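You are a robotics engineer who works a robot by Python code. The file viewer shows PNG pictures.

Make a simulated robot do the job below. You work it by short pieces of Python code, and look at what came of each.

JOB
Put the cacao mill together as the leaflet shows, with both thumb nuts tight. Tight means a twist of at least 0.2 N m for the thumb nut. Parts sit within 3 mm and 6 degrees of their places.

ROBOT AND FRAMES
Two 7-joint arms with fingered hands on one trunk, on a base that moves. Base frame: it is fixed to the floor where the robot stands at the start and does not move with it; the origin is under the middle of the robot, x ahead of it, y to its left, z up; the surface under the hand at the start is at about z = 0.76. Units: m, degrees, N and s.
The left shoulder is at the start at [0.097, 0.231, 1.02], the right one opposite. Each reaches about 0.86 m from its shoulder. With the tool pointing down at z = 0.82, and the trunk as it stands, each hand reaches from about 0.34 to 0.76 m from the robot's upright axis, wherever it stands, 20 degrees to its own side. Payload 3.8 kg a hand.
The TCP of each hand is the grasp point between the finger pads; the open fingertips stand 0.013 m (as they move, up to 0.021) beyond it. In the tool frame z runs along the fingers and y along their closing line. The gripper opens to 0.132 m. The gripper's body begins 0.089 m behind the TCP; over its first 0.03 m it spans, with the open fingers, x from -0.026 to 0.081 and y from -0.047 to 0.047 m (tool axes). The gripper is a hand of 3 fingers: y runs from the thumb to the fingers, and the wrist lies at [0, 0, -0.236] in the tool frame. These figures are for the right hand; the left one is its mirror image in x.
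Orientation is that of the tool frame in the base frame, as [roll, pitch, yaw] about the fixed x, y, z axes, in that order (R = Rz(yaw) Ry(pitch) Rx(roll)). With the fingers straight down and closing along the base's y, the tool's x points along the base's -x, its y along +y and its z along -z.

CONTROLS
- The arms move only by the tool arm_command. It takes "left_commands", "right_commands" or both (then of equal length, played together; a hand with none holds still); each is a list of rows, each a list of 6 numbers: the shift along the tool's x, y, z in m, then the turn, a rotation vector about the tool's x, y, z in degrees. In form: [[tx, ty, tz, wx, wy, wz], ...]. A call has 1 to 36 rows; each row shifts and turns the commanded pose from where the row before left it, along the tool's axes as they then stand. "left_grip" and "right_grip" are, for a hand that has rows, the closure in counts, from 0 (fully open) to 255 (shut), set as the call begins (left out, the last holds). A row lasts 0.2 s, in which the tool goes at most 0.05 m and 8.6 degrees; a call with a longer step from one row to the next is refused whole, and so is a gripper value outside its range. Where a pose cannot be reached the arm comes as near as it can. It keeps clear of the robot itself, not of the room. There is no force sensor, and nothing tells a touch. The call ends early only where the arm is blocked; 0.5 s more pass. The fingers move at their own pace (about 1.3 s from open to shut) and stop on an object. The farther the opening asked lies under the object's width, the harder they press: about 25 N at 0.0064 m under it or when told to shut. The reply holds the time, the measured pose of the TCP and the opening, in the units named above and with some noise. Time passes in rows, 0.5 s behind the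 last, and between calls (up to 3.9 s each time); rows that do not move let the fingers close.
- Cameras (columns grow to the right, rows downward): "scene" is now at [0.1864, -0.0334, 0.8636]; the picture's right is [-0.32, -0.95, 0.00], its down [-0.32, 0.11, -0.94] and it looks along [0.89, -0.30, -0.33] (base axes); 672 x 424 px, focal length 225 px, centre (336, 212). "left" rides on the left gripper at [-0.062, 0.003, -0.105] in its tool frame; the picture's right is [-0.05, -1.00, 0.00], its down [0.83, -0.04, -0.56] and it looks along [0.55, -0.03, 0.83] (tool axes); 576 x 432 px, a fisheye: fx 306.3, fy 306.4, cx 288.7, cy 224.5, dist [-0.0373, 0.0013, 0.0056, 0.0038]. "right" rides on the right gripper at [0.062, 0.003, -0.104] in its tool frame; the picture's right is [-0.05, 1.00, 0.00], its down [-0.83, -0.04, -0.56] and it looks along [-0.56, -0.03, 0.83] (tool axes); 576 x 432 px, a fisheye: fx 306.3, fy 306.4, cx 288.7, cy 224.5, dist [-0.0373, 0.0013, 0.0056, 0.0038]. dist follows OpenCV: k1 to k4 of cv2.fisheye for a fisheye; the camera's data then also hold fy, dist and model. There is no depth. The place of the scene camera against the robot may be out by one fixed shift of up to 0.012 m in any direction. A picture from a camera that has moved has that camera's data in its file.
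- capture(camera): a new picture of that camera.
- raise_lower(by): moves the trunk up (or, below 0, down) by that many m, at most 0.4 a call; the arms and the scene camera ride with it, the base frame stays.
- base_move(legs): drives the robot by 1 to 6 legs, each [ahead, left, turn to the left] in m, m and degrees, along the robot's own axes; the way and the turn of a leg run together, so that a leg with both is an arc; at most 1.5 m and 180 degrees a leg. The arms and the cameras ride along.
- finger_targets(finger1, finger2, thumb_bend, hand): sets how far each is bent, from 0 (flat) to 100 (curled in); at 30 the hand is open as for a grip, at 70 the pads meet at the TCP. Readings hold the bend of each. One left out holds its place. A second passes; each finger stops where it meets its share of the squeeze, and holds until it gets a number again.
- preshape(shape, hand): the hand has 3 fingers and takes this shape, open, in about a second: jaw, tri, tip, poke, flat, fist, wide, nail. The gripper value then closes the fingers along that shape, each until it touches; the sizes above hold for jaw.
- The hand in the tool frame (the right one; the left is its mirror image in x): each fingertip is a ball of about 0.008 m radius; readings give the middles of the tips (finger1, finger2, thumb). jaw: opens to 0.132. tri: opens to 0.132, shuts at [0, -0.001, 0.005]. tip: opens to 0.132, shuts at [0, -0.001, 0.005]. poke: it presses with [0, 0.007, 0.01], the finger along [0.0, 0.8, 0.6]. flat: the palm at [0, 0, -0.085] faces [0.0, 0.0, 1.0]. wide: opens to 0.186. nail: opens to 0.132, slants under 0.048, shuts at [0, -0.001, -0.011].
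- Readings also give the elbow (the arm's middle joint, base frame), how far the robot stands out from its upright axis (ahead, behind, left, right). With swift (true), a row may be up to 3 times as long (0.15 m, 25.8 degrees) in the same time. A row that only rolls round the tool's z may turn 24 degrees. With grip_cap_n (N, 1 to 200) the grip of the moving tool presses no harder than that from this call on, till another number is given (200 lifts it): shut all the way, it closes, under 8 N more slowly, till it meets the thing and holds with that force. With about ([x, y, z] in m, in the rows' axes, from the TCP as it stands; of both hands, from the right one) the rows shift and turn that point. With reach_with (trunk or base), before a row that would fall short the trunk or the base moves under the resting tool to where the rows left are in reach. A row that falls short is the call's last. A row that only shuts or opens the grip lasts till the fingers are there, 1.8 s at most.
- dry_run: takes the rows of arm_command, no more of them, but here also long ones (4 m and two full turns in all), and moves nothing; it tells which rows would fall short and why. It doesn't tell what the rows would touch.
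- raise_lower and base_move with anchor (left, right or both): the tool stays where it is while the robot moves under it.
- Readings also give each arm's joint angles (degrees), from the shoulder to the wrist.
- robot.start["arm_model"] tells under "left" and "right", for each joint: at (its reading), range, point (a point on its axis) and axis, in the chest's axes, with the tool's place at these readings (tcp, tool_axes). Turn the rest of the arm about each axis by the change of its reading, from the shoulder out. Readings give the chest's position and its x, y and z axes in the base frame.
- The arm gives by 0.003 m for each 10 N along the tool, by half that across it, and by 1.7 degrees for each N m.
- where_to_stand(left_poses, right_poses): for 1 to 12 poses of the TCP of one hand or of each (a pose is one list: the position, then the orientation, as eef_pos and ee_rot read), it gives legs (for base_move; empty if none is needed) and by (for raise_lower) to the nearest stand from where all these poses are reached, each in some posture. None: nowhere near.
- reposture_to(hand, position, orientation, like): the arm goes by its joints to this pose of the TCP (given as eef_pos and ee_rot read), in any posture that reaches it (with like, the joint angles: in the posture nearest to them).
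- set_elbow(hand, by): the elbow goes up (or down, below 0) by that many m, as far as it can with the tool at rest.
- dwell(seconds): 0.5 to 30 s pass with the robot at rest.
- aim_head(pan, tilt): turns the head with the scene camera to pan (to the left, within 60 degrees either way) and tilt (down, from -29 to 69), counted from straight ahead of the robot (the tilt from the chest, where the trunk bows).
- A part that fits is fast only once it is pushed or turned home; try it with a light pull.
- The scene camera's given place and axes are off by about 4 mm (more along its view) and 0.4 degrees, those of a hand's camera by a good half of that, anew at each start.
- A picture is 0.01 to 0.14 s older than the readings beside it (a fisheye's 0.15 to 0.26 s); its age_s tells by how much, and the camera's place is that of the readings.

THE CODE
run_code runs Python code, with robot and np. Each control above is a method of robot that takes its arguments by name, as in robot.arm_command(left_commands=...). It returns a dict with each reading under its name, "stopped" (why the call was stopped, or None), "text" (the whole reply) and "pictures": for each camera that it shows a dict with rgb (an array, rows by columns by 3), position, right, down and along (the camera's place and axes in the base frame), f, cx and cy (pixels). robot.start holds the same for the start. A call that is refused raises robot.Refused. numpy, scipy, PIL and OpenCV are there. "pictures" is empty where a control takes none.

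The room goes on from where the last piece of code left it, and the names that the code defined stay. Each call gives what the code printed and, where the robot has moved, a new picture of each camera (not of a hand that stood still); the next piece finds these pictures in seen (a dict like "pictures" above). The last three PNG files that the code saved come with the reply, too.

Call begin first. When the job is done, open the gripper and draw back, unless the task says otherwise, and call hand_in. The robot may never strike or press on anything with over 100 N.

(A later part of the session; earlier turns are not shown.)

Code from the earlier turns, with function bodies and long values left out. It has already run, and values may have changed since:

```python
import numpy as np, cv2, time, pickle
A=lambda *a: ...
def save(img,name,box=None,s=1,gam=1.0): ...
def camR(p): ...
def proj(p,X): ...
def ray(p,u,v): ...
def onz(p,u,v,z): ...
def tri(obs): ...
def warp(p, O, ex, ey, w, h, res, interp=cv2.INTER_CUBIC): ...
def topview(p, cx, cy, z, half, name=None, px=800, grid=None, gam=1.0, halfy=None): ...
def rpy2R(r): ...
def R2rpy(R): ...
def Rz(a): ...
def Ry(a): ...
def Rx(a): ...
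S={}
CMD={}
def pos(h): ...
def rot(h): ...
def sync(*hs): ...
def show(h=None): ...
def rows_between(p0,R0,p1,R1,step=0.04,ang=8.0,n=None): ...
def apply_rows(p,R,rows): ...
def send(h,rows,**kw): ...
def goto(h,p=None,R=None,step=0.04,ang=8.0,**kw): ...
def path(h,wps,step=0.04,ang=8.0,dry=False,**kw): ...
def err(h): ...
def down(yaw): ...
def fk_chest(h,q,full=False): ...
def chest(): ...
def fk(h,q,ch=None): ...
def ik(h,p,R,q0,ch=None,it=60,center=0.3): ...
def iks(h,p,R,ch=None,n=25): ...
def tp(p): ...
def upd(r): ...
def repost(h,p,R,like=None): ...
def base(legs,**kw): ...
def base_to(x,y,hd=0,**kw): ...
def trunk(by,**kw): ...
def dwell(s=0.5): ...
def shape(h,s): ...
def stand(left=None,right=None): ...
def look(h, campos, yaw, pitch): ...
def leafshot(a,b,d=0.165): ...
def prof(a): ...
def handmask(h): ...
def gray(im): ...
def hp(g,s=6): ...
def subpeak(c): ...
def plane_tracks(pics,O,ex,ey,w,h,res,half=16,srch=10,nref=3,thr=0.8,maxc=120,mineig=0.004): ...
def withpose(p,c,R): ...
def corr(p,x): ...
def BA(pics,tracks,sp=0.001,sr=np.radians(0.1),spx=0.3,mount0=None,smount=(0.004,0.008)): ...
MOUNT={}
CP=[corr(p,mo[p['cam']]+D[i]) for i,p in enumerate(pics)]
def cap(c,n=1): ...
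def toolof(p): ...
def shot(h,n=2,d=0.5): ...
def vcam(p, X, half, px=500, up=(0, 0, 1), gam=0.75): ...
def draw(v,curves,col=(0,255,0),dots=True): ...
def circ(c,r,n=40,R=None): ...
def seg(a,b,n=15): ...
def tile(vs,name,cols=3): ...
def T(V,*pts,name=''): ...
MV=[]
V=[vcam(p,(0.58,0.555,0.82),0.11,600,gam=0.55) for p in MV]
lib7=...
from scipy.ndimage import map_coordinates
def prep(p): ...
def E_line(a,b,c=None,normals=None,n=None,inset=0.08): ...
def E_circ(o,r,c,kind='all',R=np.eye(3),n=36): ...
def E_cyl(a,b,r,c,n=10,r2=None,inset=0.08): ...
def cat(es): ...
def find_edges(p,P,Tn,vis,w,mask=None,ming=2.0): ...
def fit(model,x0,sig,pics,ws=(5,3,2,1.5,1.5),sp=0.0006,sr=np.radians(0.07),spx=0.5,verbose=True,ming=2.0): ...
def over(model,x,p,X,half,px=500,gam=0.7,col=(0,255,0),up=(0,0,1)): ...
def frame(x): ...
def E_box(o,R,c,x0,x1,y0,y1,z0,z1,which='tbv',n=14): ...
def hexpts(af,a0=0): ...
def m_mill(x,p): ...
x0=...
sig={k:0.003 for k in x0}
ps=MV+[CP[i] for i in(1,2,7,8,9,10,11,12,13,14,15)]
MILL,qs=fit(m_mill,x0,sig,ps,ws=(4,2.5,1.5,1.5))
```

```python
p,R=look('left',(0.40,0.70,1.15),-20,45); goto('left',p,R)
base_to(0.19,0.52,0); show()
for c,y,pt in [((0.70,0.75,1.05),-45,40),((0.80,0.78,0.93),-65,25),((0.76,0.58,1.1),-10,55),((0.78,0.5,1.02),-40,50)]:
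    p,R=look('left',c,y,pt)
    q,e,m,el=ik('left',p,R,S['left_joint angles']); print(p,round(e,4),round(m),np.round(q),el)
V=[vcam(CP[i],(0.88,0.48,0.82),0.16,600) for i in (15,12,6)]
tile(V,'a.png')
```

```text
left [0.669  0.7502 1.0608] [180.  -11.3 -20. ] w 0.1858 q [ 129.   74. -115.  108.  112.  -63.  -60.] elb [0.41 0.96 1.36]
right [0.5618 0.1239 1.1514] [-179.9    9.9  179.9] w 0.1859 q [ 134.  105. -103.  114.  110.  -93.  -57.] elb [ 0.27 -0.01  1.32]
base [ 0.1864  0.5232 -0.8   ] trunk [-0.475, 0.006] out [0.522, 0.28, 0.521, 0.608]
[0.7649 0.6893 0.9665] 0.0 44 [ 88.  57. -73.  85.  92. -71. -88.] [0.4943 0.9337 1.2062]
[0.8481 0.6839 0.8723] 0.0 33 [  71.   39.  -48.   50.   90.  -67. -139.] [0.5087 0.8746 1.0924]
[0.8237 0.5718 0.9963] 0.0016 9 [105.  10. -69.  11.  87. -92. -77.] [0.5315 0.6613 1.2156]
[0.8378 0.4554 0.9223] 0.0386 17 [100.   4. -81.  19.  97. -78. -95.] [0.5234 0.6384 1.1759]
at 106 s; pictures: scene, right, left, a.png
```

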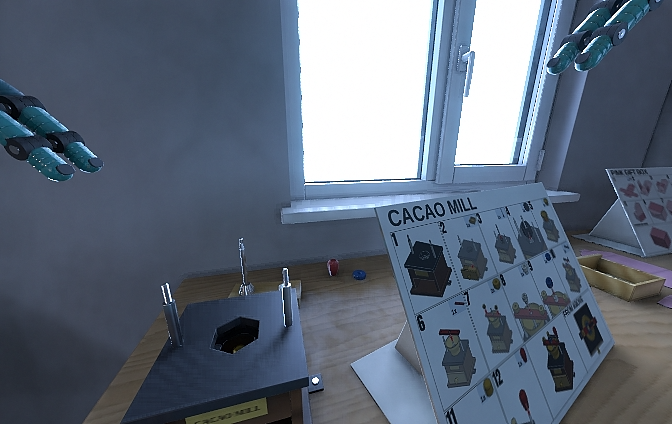

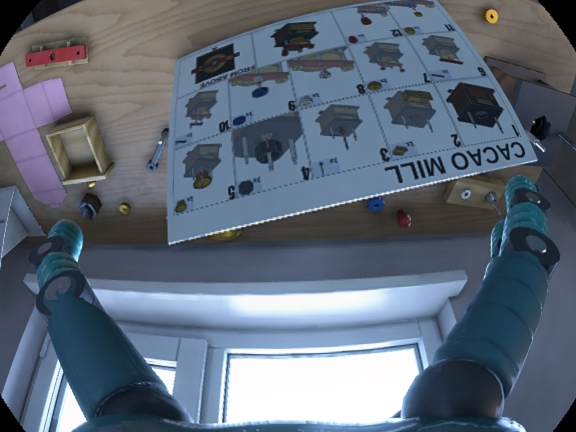

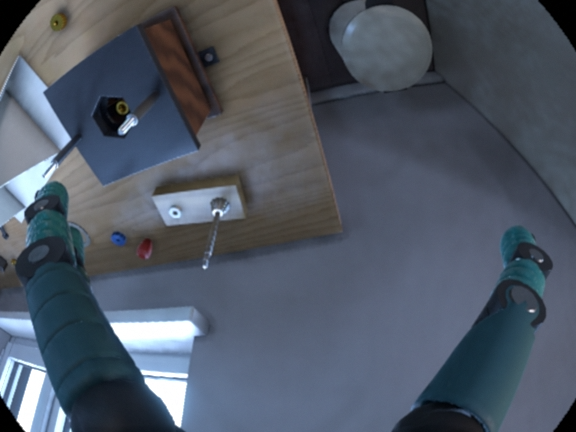

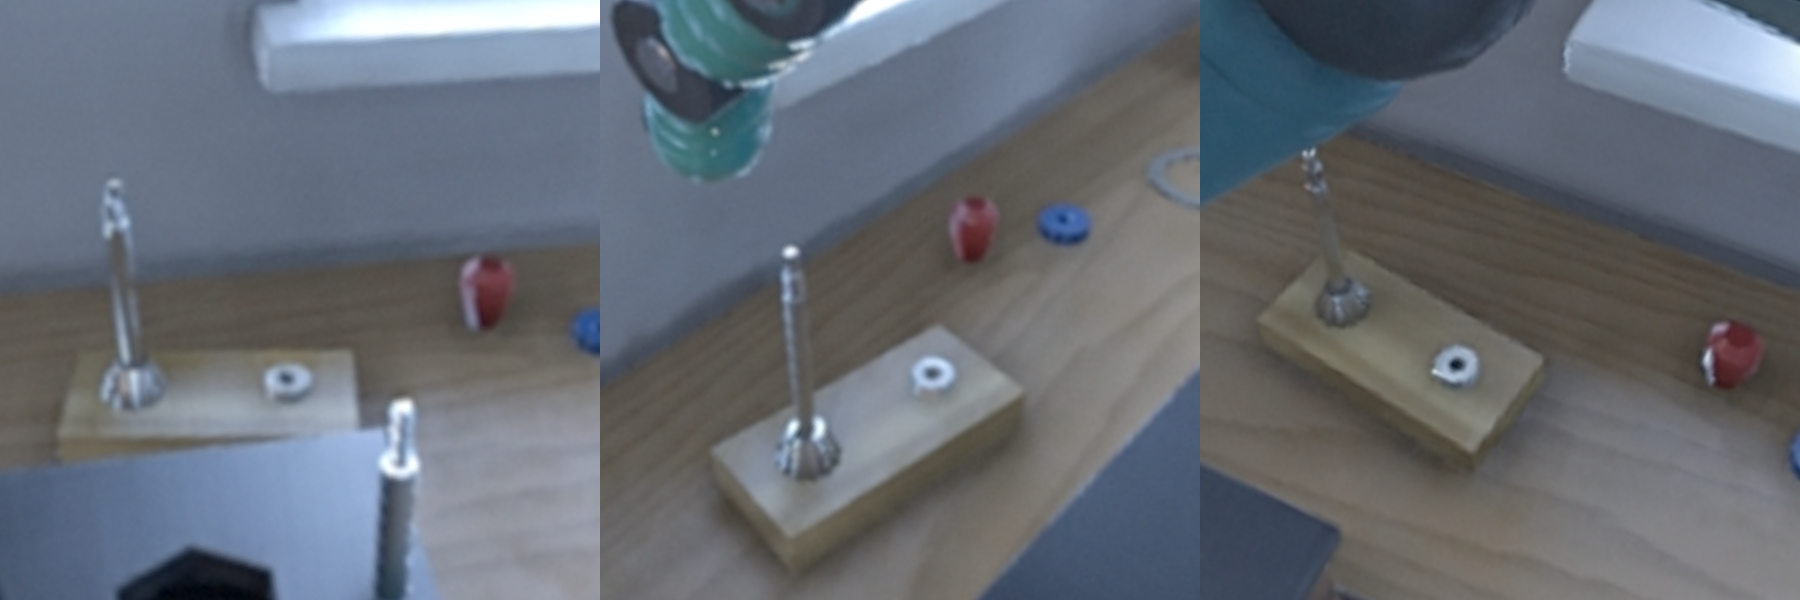

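```python
T(V,(115,184),(791,252),(1308,152),name='spindle top')
T(V,(288,379),(932,373),(1456,364),name='bush top')
T(V,(484,262),(973,203),(1733,336),name='knob top')
T(V,(352,350),(941,325),(1545,361),name='block BR')
T(V,(60,437),(791,535),(1258,322),name='block FL')
T(V,(1025,394),(1473,451),name='block FR')
T(V,(268,88),(1567,75),name='sill low corner')
print(onz(V[1],465-0,218,0.772))
```

```text
spindle top [0.8605 0.57   0.9102] [[-1.1, -2.5], [0.6, 1.8], [1.0, 1.0]]
bush top [0.8479 0.4916 0.7941] [[0.6, -1.4], [-0.4, 0.9], [-0.3, 0.7]]
knob top [0.9216 0.3616 0.8043] [[2.2, 0.5], [-0.4, 0.4], [-1.3, -1.6]]
block BR [0.8748 0.4509 0.7864] [[1.6, 0.2], [-0.7, 0.1], [-1.0, -0.4]]
block FL [0.8323 0.6091 0.7859] [[1.2, -1.7], [1.2, 3.5], [0.3, -1.4]]
block FR [0.8082 0.4629 0.7846] [[-1.4, -1.3], [-0.6, 1.9]]
sill low corner [0.9692 0.4828 0.9031] [[-0.4, -0.4], [0.2, 0.6]]
[0.8916 0.2947 0.772 ]
at 106 s; pictures: none, as the robot has not moved
```

```python
shape('left','jaw'); sync('left')
SV=[]
for c,y,pt in [((0.72,0.72,1.06),-45,40),((0.83,0.78,1.0),-80,35),((0.84,0.76,0.92),-85,20)]:
    p,R=look('left',c,y,pt)
    q,e,m,el=ik('left',p,R,S['left_joint angles']); print(p,round(e,4),round(m),np.round(q),el)
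    if e>0.001 or m<4: continue
    goto('left',p,R); s=shot('left',3); SV.append(s); print(err('left'))
V=[vcam(p,(0.86,0.55,0.85),0.08,600,gam=0.7) for p in SV]
tile(V,'a.png')
```

```text
[0.7849 0.6593 0.9765] 0.0 42 [ 91.  51. -73.  79.  93. -73. -88.] [0.5135 0.9032 1.2067]
(array([ 1.3454, -0.7641, -0.0666]), array([-0.0651,  0.2066, -0.0556]))
[0.8496 0.6862 0.9245] 0.0 16 [  85.   32.  -54.   32.   92.  -82. -156.] [0.5397 0.8191 1.1494]
(array([ 0.0139,  0.5442, -0.2267]), array([-0.0985, -0.0174,  0.    ]))
[0.8528 0.6486 0.8719] 0.0497 0 [  84.   21.  -37.    7.   91.  -79. -172.] [0.543  0.7641 1.1295]
at 110 s; pictures: scene, left, a.png
```

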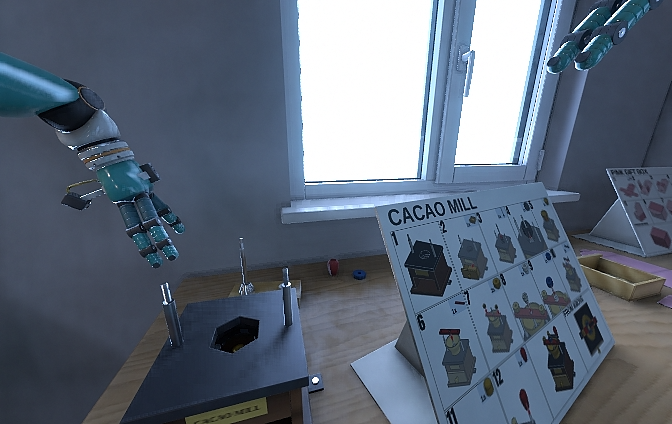

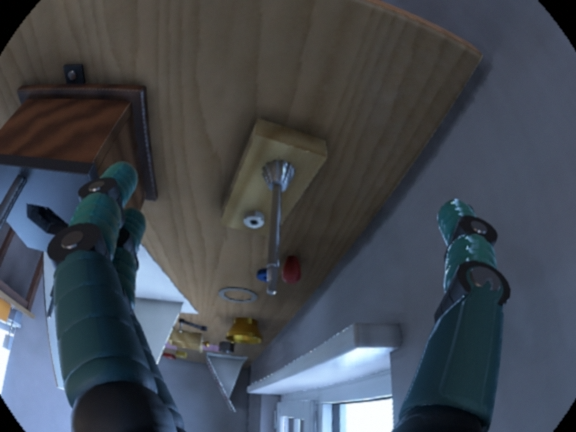

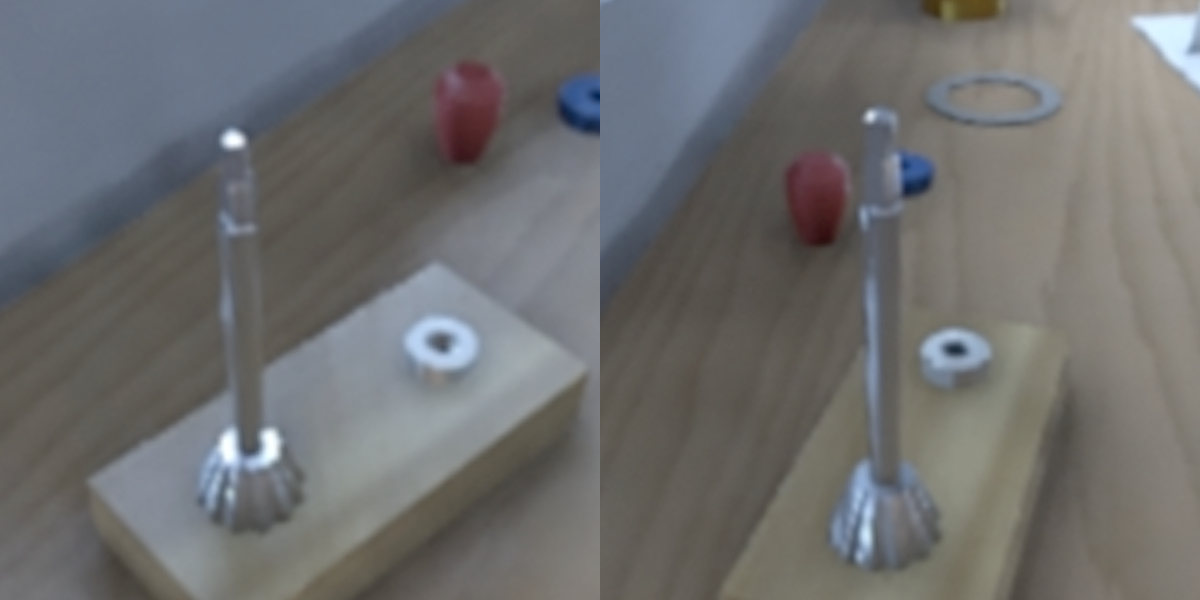

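```python
p,R=look('left',(0.72,0.74,1.1),-45,40); goto('left',p,R)
p,R=look('left',(0.50,0.78,1.15),-45,40); goto('left',p,R)
base_to(0.0,0.52,0)
goto('right',A(0.42,0.40,1.1),down(90))
p,R=look('left',(0.42,0.66,1.2),-90,15); print(ik('left',p,R,S['left_joint angles']))
goto('left',p,R); show()
ims=[]
for sh in('jaw','tri','tip','nail'):
    shape('right',sh)
    for g in(128,200,230,255):
        send('right',[[0]*6]*3,grip=g); print(sh,g,S['right_width'],S['right_bend'],S['right_fingertips'])
        if g==230: ims.append(vcam(cap('left'),A(0.42,0.40,1.16),0.11,450))
tile(ims,'a.png',4)
```

```text
(array([  84.8238,   56.1102,  -40.4133,  105.4047,  112.0209,  -77.6368, -109.4559]), np.float64(5.164092982835248e-16), np.float64(37.36322448987869), array([0.2996, 0.9359, 1.2036]))
left [0.4202 0.5437 1.1621] [180.  -40.9 -90. ] w 0.1314 q [ 116.   69.  -86.  107.  138.  -54. -127.] elb [0.25 0.95 1.33]
right [0.4175 0.3996 1.1006] [-179.8   -0.1  -90.1] w 0.1859 q [ 125.   60.  -95.  105.  119.  -82. -114.] elb [0.27 0.14 1.36]
base [0.0007 0.5168 0.4   ] trunk [-0.475, 0.007] out [0.53, 0.28, 0.501, 0.448]
jaw 128 0.0658 [50.0, 50.0, 50.0] [[0.0118, 0.0401, 0.0045], [-0.0117, 0.0398, 0.0052], [0.0002, -0.0415, 0.0043]]
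jaw 200 0.0288 [62.0, 62.0, 61.0] [[0.0116, 0.0213, 0.0048], [-0.0118, 0.022, 0.0049], [-0.0001, -0.0234, 0.0042]]
jaw 230 0.013 [66.0, 66.0, 66.0] [[0.012, 0.0139, 0.0047], [-0.0122, 0.0141, 0.0058], [0.0, -0.0151, 0.0037]]
jaw 255 0.0002 [73.0, 73.0, 72.0] [[0.0115, 0.0021, 0.0023], [-0.0123, 0.0022, 0.0031], [-0.0005, -0.001, 0.0011]]
tri 128 0.0657 [50.0, 50.0, 50.0] [[0.0118, 0.0413, 0.0044], [-0.0116, 0.0415, 0.0044], [0.0, -0.0418, 0.0037]]
tri 200 0.0284 [62.0, 62.0, 62.0] [[0.0119, 0.0217, 0.0051], [-0.0119, 0.0222, 0.0053], [-0.0002, -0.0231, 0.0037]]
tri 230 0.013 [67.0, 67.0, 66.0] [[0.0118, 0.0142, 0.0043], [-0.0117, 0.014, 0.0052], [0.0, -0.0157, 0.0038]]
tri 255 0.0 [72.0, 72.0, 70.0] [[0.012, 0.0028, 0.0026], [-0.0129, 0.0031, 0.0027], [-0.0003, 0.0003, 0.0017]]
tip 128 0.0663 [50.0, 50.0, 50.0] [[0.0123, 0.0409, 0.0052], [-0.0119, 0.041, 0.005], [-0.0013, -0.0422, 0.0053]]
tip 200 0.0286 [61.0, 61.0, 61.0] [[0.0124, 0.0224, 0.0049], [-0.012, 0.023, 0.0051], [-0.0001, -0.0231, 0.0037]]
tip 230 0.013 [66.0, 66.0, 66.0] [[0.0123, 0.0138, 0.0051], [-0.0121, 0.0134, 0.0051], [-0.0004, -0.0142, 0.0043]]
tip 255 0.0 [73.0, 73.0, 73.0] [[0.0124, 0.0015, 0.0027], [-0.0122, 0.0018, 0.0025], [-0.0002, -0.0007, 0.0012]]
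nail 128 0.0663 [52.0, 52.0, 45.0] [[0.0116, 0.0381, 0.0012], [-0.0118, 0.0385, 0.0014], [-0.0001, -0.0396, 0.0012]]
nail 200 0.0288 [67.0, 67.0, 49.0] [[0.0115, 0.0209, -0.0118], [-0.0116, 0.0205, -0.0109], [0.0004, -0.0233, -0.013]]
nail 230 0.0127 [72.0, 71.0, 56.0] [[0.0122, 0.0137, -0.0108], [-0.0119, 0.0134, -0.0116], [-0.0001, -0.0155, -0.0124]]
nail 255 0.0 [78.0, 78.0, 89.0] [[0.012, 0.0012, -0.0116], [-0.0124, 0.0017, -0.0128], [0.0003, -0.0027, -0.0142]]
at 152 s; pictures: scene, right, left, a.png
```

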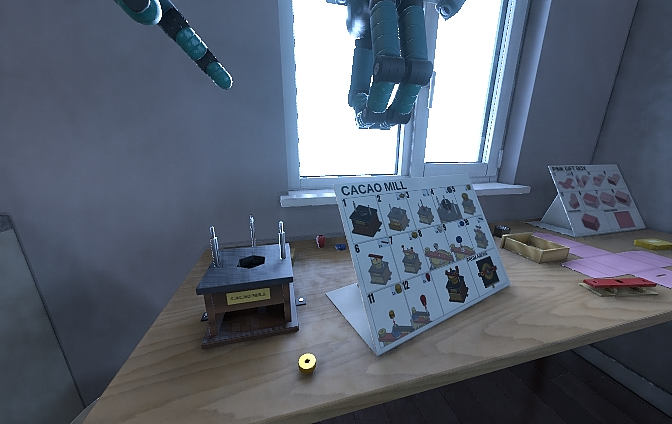

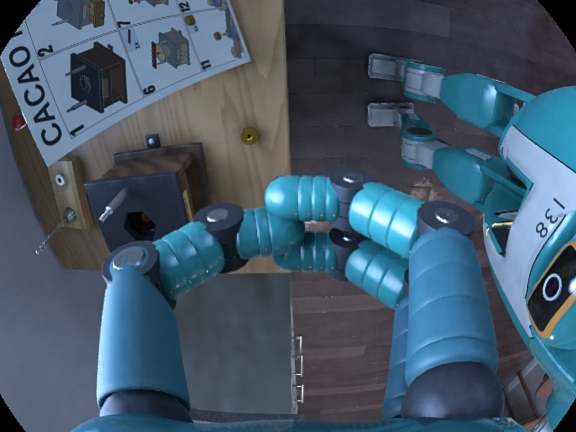

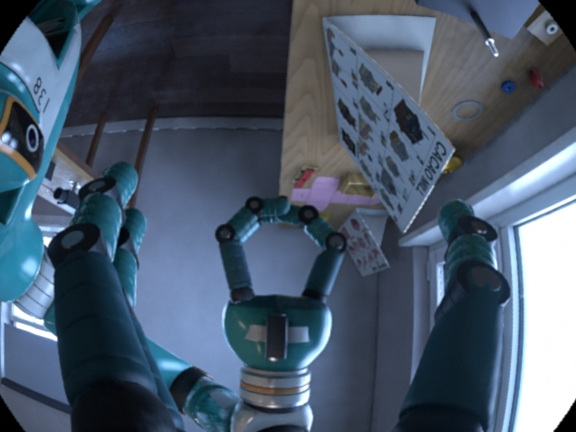

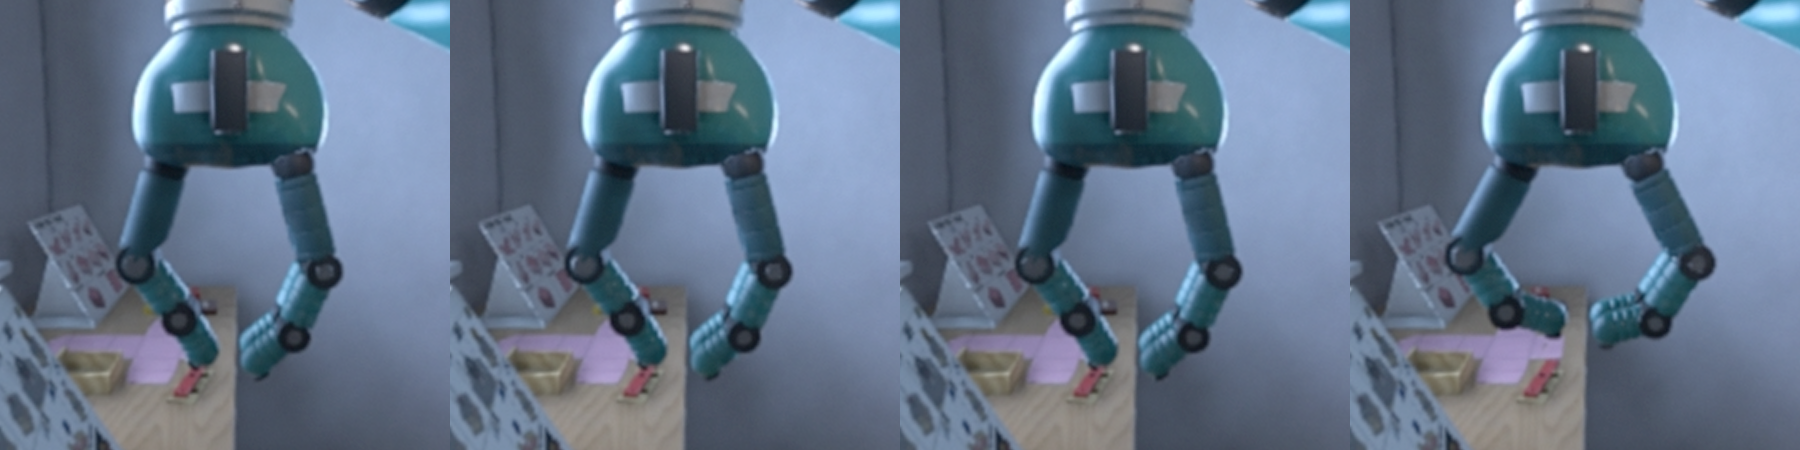

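```python
shape('right','wide'); sync()
def park(h,z=1.15):
    b=S['robot x, y, heading']; s=1 if h=='left' else -1
    goto(h,A(b[0],b[1],0)+Rz(b[2])@A(0.38,0.33*s,z),Rz(b[2])@Ry(-10)@down(180 if h=='left' else 0))
park('left'); park('right')
base_to(0.16,-0.08,0); show()
RV=[]
def views(h,vs,n=3,minm=4):
    out=[]
    for c,y,pt in vs:
        p,R=look(h,c,y,pt)
        q,e,m,el=ik(h,p,R,S[h+'_joint angles'])
        if e>0.001 or m<minm: print('skip',c,p,round(e,4),round(m),np.round(q)); continue
        goto(h,p,R); s=shot(h,n); s['mask']=handmask(h); out.append(s)
        e=err(h)
        if np.abs(e[0]).max()>4: print('ERR',c,e)
    return out
RV=views('right',[((0.52,-0.31,1.0),0,45),((0.62,-0.31,1.04),0,65),((0.68,-0.45,1.0),70,50),((0.68,-0.15,1.0),-70,50)])
V=[vcam(p,(0.70,-0.313,0.785),0.11,600,gam=0.7) for p in RV]
tile(V,'a.png')
```

```text
left [0.5362 0.2504 1.1496] [180.   -9.9  -0.1] w 0.1314 q [ 134.   98. -103.  117.  112.  -88.  -46.] elb [0.27 0.44 1.34]
right [ 0.5365 -0.4107  1.1492] [-180.     9.8 -179.9] w 0.1854 q [ 137.   97. -107.  117.  112.  -87.  -47.] elb [ 0.26 -0.6   1.35]
base [ 0.1547 -0.0796 -0.4   ] trunk [-0.477, 0.004] out [0.405, 0.28, 0.594, 0.59]
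at 178 s; pictures: scene, right, left, a.png
```

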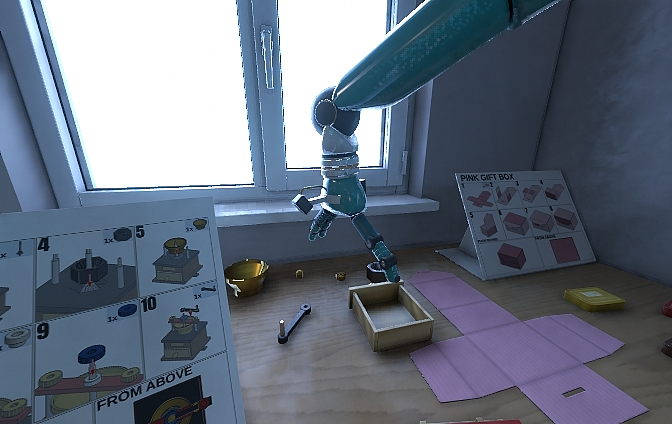

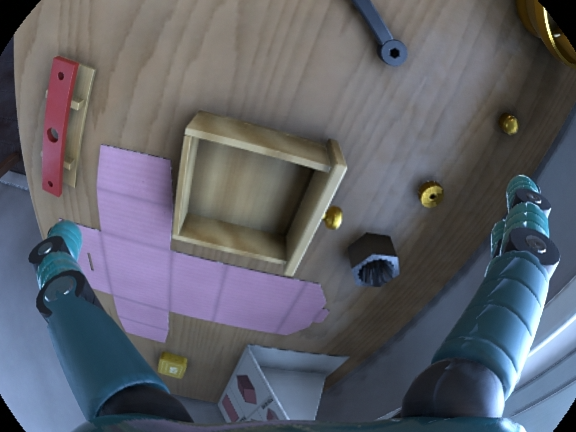

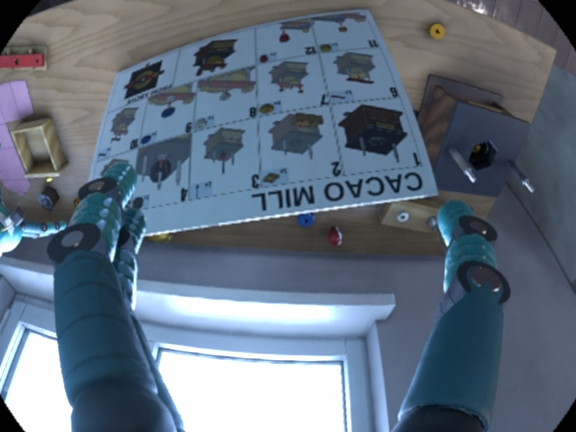

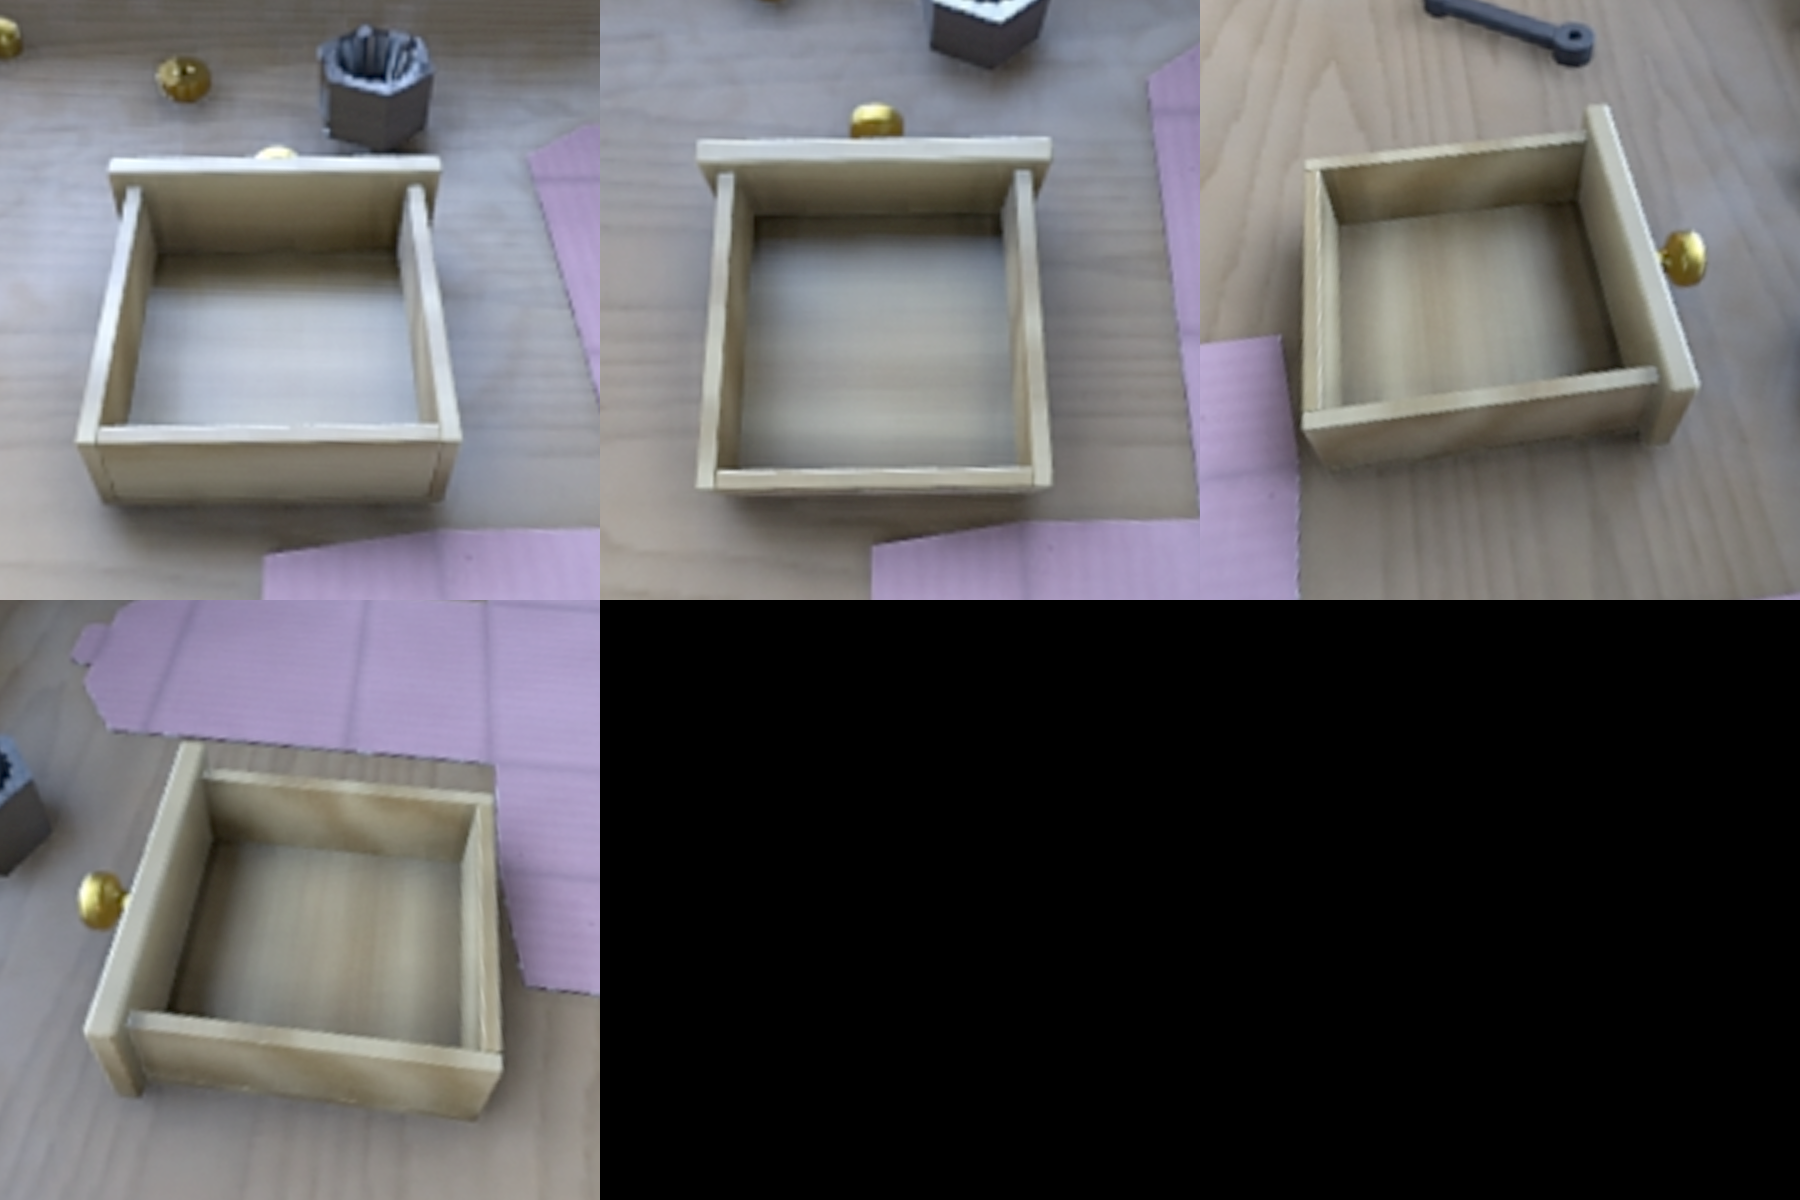

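```python
a=T(V,(76,443),(696,488),(1305,161),(503,1067),name='rear L top')
b=T(V,(462,442),(1052,487),(1303,430),(493,795),name='rear R top')
T(V,(110,158),(697,141),(1607,106),(85,1031),name='panel L front top')
T(V,(440,157),(1051,138),(1700,387),(183,742),name='panel R front top')
T(V,(108,172),(696,163),(1587,107),(113,1037),name='panel L back top')
T(V,(100,500),(478,1117),name='rear L bottom')
T(V,(876,118),(1686,257),(101,900),name='knob')
T(V,(155,252),(752,214),(1579,200),name='floor inner FL')
def m_drawer(x,p):
    c=p['position']; o,R=frame(x); W=lambda *a:o+R@A(*a); ex,ey,ez=R.T
    L,w,t,pw,pt,ph,H=[x[k] for k in('L','w','t','pw','pt','ph','H')]
    es=[E_line(W(L,-w,0),W(L,w,0),c,[ez,ex]),E_line(W(L-t,-w+t,0),W(L-t,w-t,0),c,[ez])]
    for s in(1,-1):
        es+=[E_line(W(0.01,s*w,0),W(L,s*w,0),c,[ez,s*ey]),E_line(W(0.01,s*(w-t),0),W(L-t,s*(w-t),0),c,[ez])]
        es+=[E_line(W(L,s*w,0),W(L,s*w,-H),c,[ex,s*ey],5,0.15),E_line(W(0.01,s*w,-H),W(L,s*w,-H),c,[s*ey],8)]
    es+=[E_line(W(L,-w,-H),W(L,w,-H),c,[ex],8)]
    es+=E_box(o,R,c,-pt,0,-pw,pw,-H,ph,'t',8)
    return es
x0=dict(x=0.751,y=-0.305,z=0.8025,yaw=180,L=0.115,w=0.056,t=0.006,pw=0.062,pt=0.009,ph=0.007,H=0.04)
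```

```text
rear L top [ 0.6331 -0.247   0.8012] [[3.2, -1.3], [0.5, 1.5], [-1.0, -1.5], [-1.3, 2.4]]
rear R top [ 0.6317 -0.3599  0.8004] [[0.9, -0.4], [-0.4, -0.6], [-0.9, 0.0], [-0.1, 0.6]]
panel L front top [ 0.7545 -0.241   0.807 ] [[2.9, 0.8], [0.0, 0.2], [-0.9, -1.9], [-1.7, 1.4]]
panel R front top [ 0.7529 -0.3682  0.8073] [[-0.6, 0.2], [-0.9, 0.0], [0.4, 0.9], [0.3, -0.9]]
panel L back top [ 0.7462 -0.2409  0.8067] [[1.5, 1.4], [-0.8, -0.8], [-1.3, -0.5], [-1.9, -0.4]]
rear L bottom [ 0.6326 -0.2464  0.7646] [[1.3, -1.2], [1.1, 1.3]]
knob [ 0.7737 -0.3048  0.7853] [[-0.7, 5.1], [1.5, -0.7], [-3.2, -2.3]]
floor inner FL [ 0.7452 -0.2526  0.7639] [[1.0, 0.4], [-0.8, 0.1], [0.3, -0.4]]
at 178 s; pictures: none, as the robot has not moved
```

```python
x0=dict(x=0.7455,y=-0.3045,z=0.801,yaw=179.4,L=0.113,w=0.0565,t=0.006,pw=0.0635,pt=0.008,ph=0.006,H=0.038)
sig={k:0.002 for k in x0}; sig['yaw']=1
DR,qs=fit(m_drawer,x0,sig,RV,ws=(3,2,1.5,1.5))
tile([over(m_drawer,DR,qs[i],(0.70,-0.305,0.785),0.095,500) for i in(0,2,3)],'a.png')
ZT=0.7625
show('right')
for yw in(180,):
    print(ik('right',A(0.715,-0.3045,0.79),down(yw),[96,66,-82,92,101,-85,135]))
path('right',[(A(0.70,-0.3,0.92),down(0)),(None,down(-90)),(None,down(-180)),(A(0.715,-0.3045,0.79),None)],dry=True)
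```

```text
x=0.7452(0.0005) y=-0.3041(0.0003) z=0.8008(0.0006) yaw=179.4234(0.0529) L=0.1127(0.0003) w=0.0568(0.0001) t=0.0058(0.0001) pw=0.0635(0.0002) pt=0.0090(0.0001) ph=0.0067(0.0002) H=0.0360(0.0003)
  views: ['134/0.16', '133/0.18', '128/0.15', '129/0.20'] dpos mm [0.7 0.5 0.4 0.1]
right [ 0.7008 -0.2203  0.9039] [-179.7    6.2  110.4] w 0.1854 q [ 110.   38. -115.   75.  113.  -64.   29.] elb [ 0.49 -0.37  1.27]
(array([ 73.9391,  42.3048, -73.7658,  63.2518,  82.0626, -74.8426, 125.7126]), np.float64(3.6977635561721166e-16), np.float64(40.1573993384402), array([ 0.4656, -0.4478,  1.1081]))
16 every row is in reach
right fingertips at the last pose, as now bent (base frame): [[0.536, -0.637, 0.803], [0.514, -0.628, 0.803], [0.597, -0.441, 0.806]]
at 178 s; pictures: scene, a.png
```

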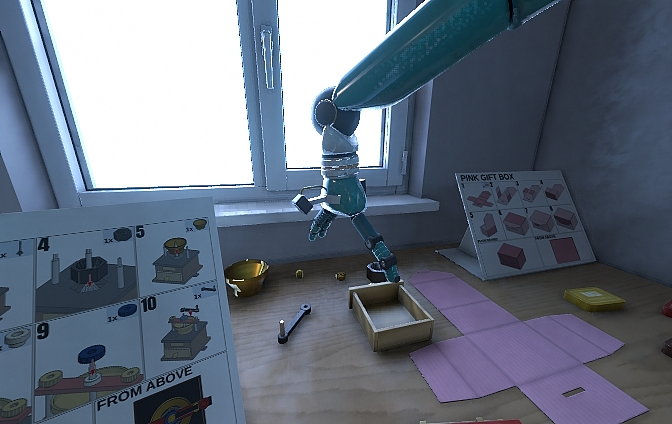

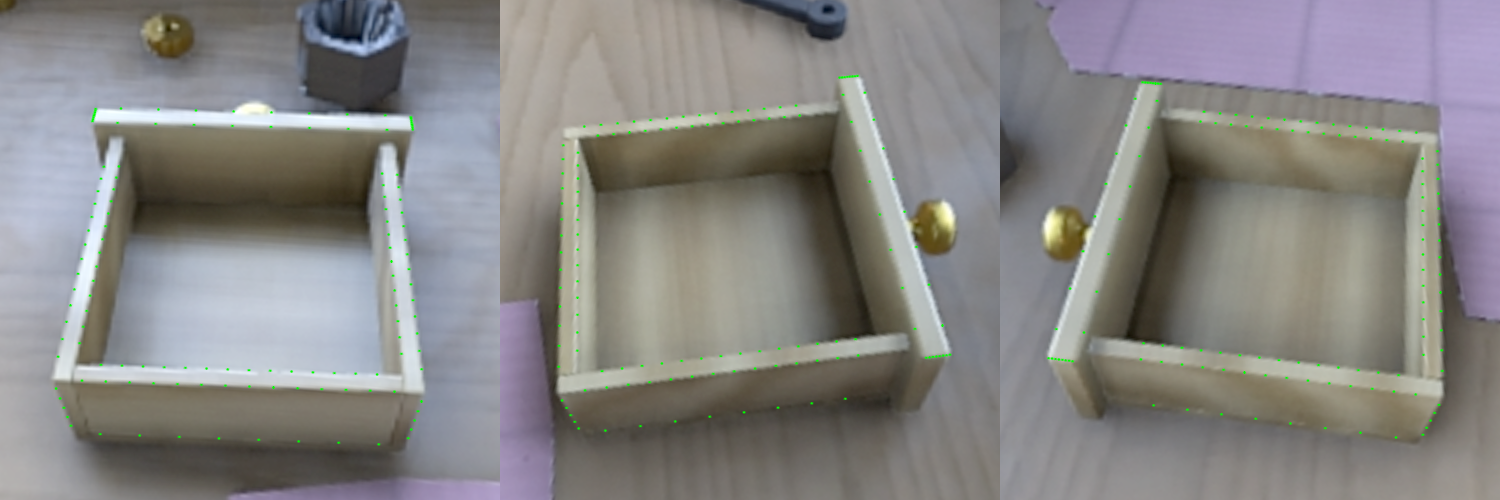

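```python
goto('right',A(0.71,-0.304,0.92),down(-90))
shape('right','jaw')
Rg=down(DR['yaw'])
path('right',[(None,down(-170)),(None,Rg)],ang=15)
o,Rd=frame(DR); g=o+Rd@A(0.036,0,-0.011)
goto('right',g+A(0,0,0.05)); s1=shot('right'); s1['mask']=handmask('right')
print(err('right'))
def jawmask(h):
    m=np.zeros((432,576),np.uint8); cv2.circle(m,(289,224),318,1,-1); m[412:]=0; return m
s1['mask']=jawmask('right')
x,qs=fit(m_drawer,DR,{},[s1],ws=(5,3,2,1.5),sp=0.002,sr=0.003)
print(toolof(qs[0])[0]-CMD['right'][0], toolof(s1)[0]-CMD['right'][0])
```

```text
(array([-1.5263, -0.3176, -1.4465]), array([0.1008, 0.0991, 0.1765]))
  views: ['33/0.61'] dpos mm [0.8]
[-0.0007  0.     -0.0015] [-0.0001 -0.0005 -0.0015]
at 184 s; pictures: scene, right
```

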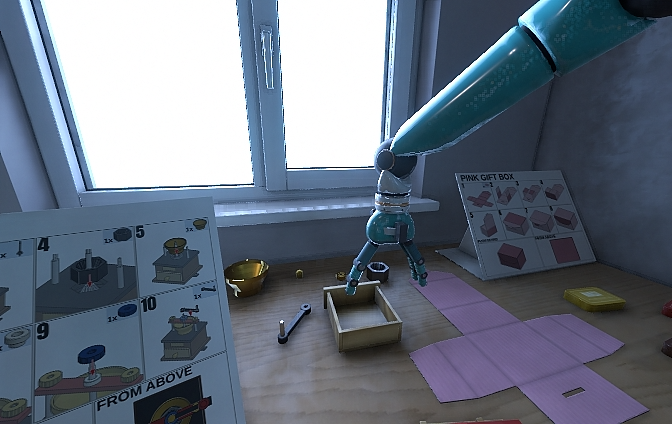

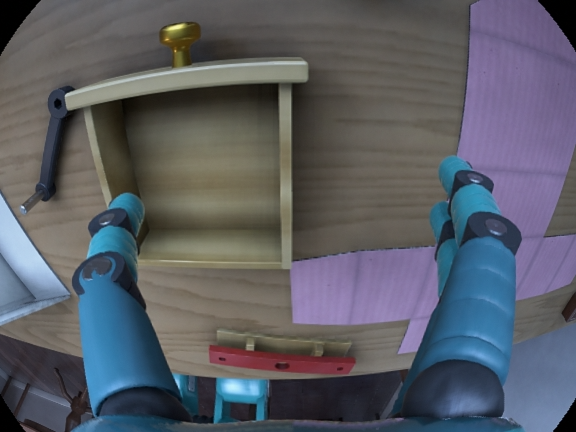

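```python
goto('right',g+A(0,0.055,0.11)); s2=shot('right'); s2['mask']=jawmask('right')
a=onz(s1,291,266,0.8008); b=onz(s1,308,63,0.8075); c=onz(s1,66,97,0.8075); print(a,b,c)
x0=dict(DR); x0.update(x=(b[0]+c[0])/2-0.009,y=(b[1]+c[1])/2,yaw=180+np.degrees(np.arctan2(-(c[0]-b[0]),c[1]-b[1])))
DR2,qs=fit(m_drawer,x0,dict(x=0.005,y=0.005,yaw=2,z=0.002,w=0.001,L=0.001,t=0.001,pw=0.001),[s1,s2],ws=(6,4,2,1.5))
tile([over(m_drawer,DR2,q,(0.70,-0.25,0.785),0.11,500) for q in qs],'a.png')
```

```text
[ 0.6438 -0.3034  0.8008] [ 0.7625 -0.3166  0.8075] [ 0.7677 -0.19    0.8075]
x=0.7570(0.0005) y=-0.2517(0.0005) z=0.8011(0.0009) yaw=177.0925(0.0678) L=0.1118(0.0006) w=0.0569(0.0003) t=0.0059(0.0001) pw=0.0636(0.0003)
  views: ['107/0.19', '115/0.17'] dpos mm [0.6 0.6]
at 185 s; pictures: scene, right, a.png
```

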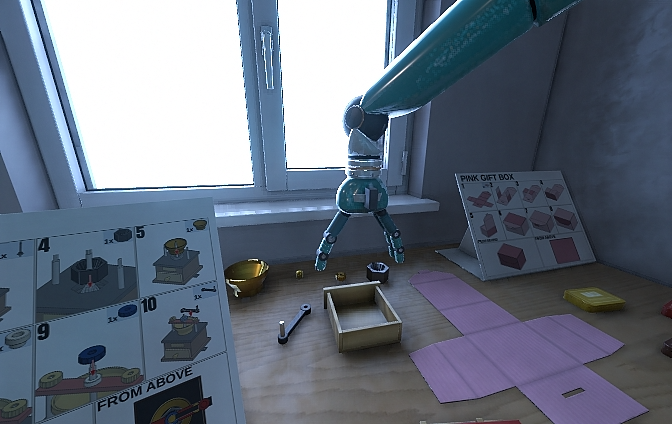

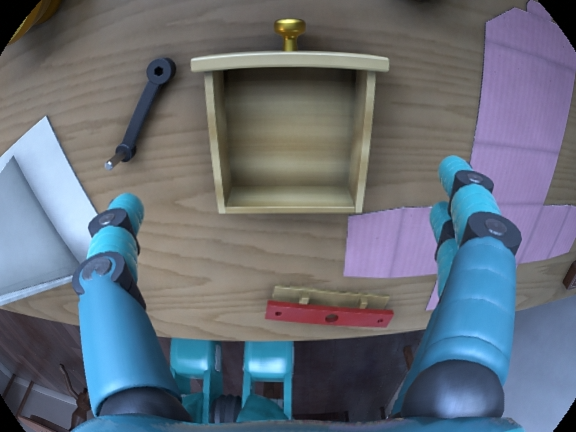

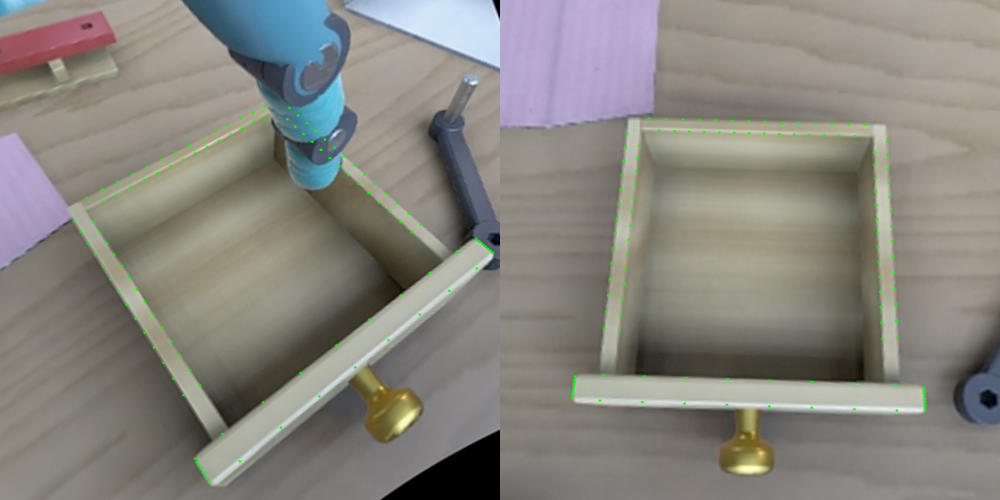

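```python
o,Rd=frame(DR2); g=o+Rd@A(0.036,0,-0.011); Rg=down(DR2['yaw'])
goto('right',g+A(0,0,0.04),Rg); s1=shot('right'); s1['mask']=jawmask('right')
x,qs=fit(m_drawer,DR2,dict(x=0.005,y=0.005,yaw=2),[s1],ws=(5,3,2,1.5),sp=0)
if abs(x['x']-DR2['x'])<0.003 and abs(x['y']-DR2['y'])<0.003:
    goto('right',g,step=0.01); s2=shot('right'); print(err('right'))
    send('right',[[0]*6]*6,grip=60,grip_cap_n=15); print(S['right_width'],S['right_fingertips'],err('right'))
```

```text
x=0.7563(0.0001) y=-0.2514(0.0001) yaw=177.0679(0.0547)
  views: ['115/0.20'] dpos mm 
(array([-0.1538, -0.9377,  1.1339]), array([0.005 , 0.0999, 0.1075]))
0.1115 [[0.0123, 0.0635, 0.0057], [-0.012, 0.0626, 0.0062], [-0.0005, -0.0627, 0.0054]] (array([-0.0603, -0.9023,  1.0339]), array([-0.095 ,  0.1048,  0.2075]))
at 190 s; pictures: scene, right
```

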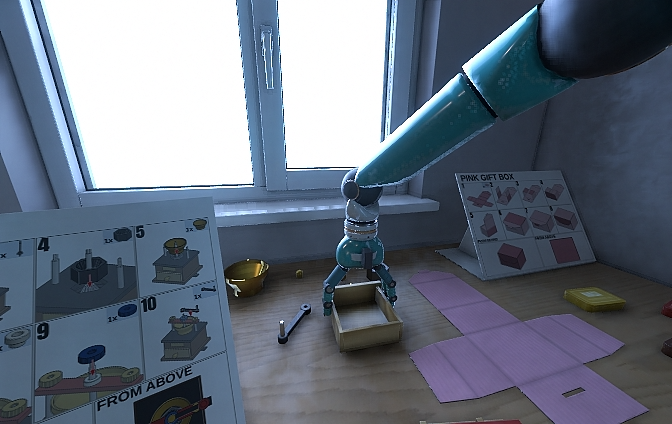

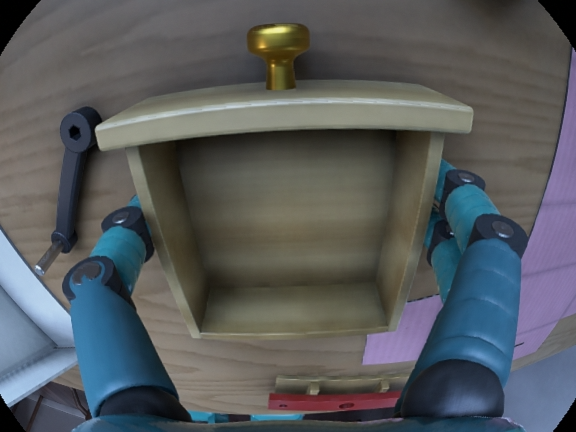

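```python
def intool(p):
    # the same picture, in an upright frame on the TCP (x = where the camera looks, z = back along the hand)
    t,M=MOUNT[p['cam']]; F=down(0 if p['cam']=='right' else 180); return withpose(p,F@t,F@M)
def held2world(h,x,pose=None):
    p,R=pose or CMD[h]; F=down(0 if h=='right' else 180); o,Ro=frame(x); Q=R@F.T; return p+Q@o,Q@Ro
def toolfor(h,x,o2,R2):
    F=down(0 if h=='right' else 180); o,Ro=frame(x); Q=R2@Ro.T; return np.array(o2,float)-Q@o,Q@F
s0=shot('right'); s0['mask']=jawmask('right')
x0=dict(DR2); x0.update(x=-0.036,y=0,z=0.011,yaw=0,rx=0,ry=0)
sg6=dict(x=0.003,y=0.003,z=0.003,yaw=2,rx=2,ry=2)
H0,_=fit(m_drawer,x0,sg6,[intool(s0)],sp=0,ws=(6,4,2.5,2))
goto('right',g+A(0,0,0.03),step=0.008); goto('right',g+A(0,0,0.1),step=0.02)
s1=shot('right'); s1['mask']=jawmask('right')
H1,q=fit(m_drawer,H0,sg6,[intool(s1)],sp=0,ws=(6,4,2.5,2))
save(over(m_drawer,H1,q[0],(0.0,0,0),0.1,600),'a.png'); print(S['right_width'],err('right'))
```

```text
x=-0.0357(0.0001) y=0.0004(0.0001) z=0.0104(0.0001) yaw=-0.1851(0.0567) rx=-0.0306(0.1565) ry=0.2553(0.0519)
  views: ['114/0.26'] dpos mm 
x=-0.0356(0.0001) y=-0.0001(0.0001) z=0.0103(0.0001) yaw=-0.0836(0.0543) rx=0.6506(0.1600) ry=0.0010(0.0521)
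  views: ['111/0.19'] dpos mm 
0.1115 (array([-0.8233, -0.0147,  1.6339]), array([0.005 , 0.0999, 0.1075]))
at 194 s; pictures: scene, right, a.png
```

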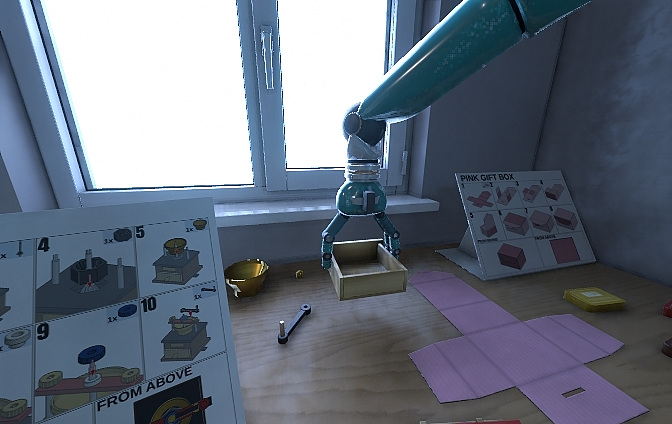

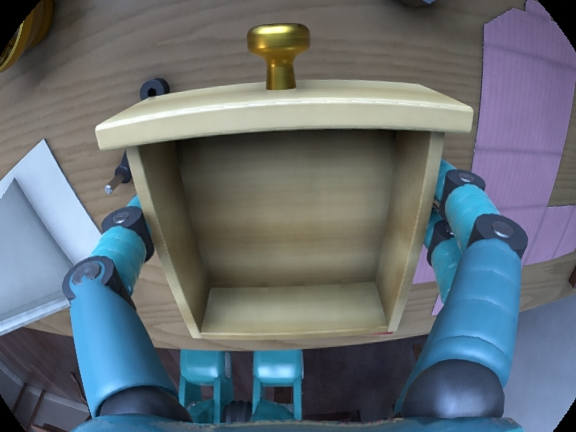

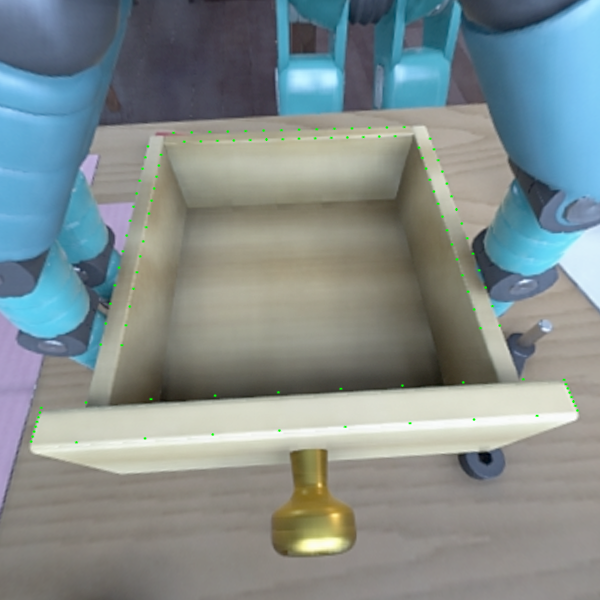

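```python
path('right',[(A(0.66,-0.3,0.95),None),(None,down(-170)),(None,down(-90)),(A(0.6,-0.32,1.05),down(0)),(A(0.56,-0.3,1.12),None)],step=0.03,ang=7)
show('right')
base_to(0.0,0.68,0); show()
for nm,pp in (('nut',None),):
    V=[vcam(q,(0.478,0.476,0.77),0.03,400) for q in (MV[2],CP[15],CP[8])]
tile(V,'a.png')
```

```text
right [ 0.559  -0.2997  1.1205] [-180.    0. -180.] w 0.1115 q [125.  76. -97. 110. 119. -87. -35.] elb [ 0.37 -0.53  1.36]
left [0.3803 0.9987 1.1492] [179.9  -9.9  -0.2] w 0.1314 q [ 134.   98. -103.  118.  112.  -89.  -46.] elb [0.11 1.19 1.34]
right [0.4008 0.4512 1.1176] [180.    0.1 179.9] w 0.1115 q [125.  75. -97. 110. 118. -87. -35.] elb [0.21 0.22 1.36]
base [-0.0016  0.6744 -0.5   ] trunk [-0.476, 0.006] out [0.457, 0.28, 0.593, 0.524]
at 209 s; pictures: scene, right, left, a.png
```

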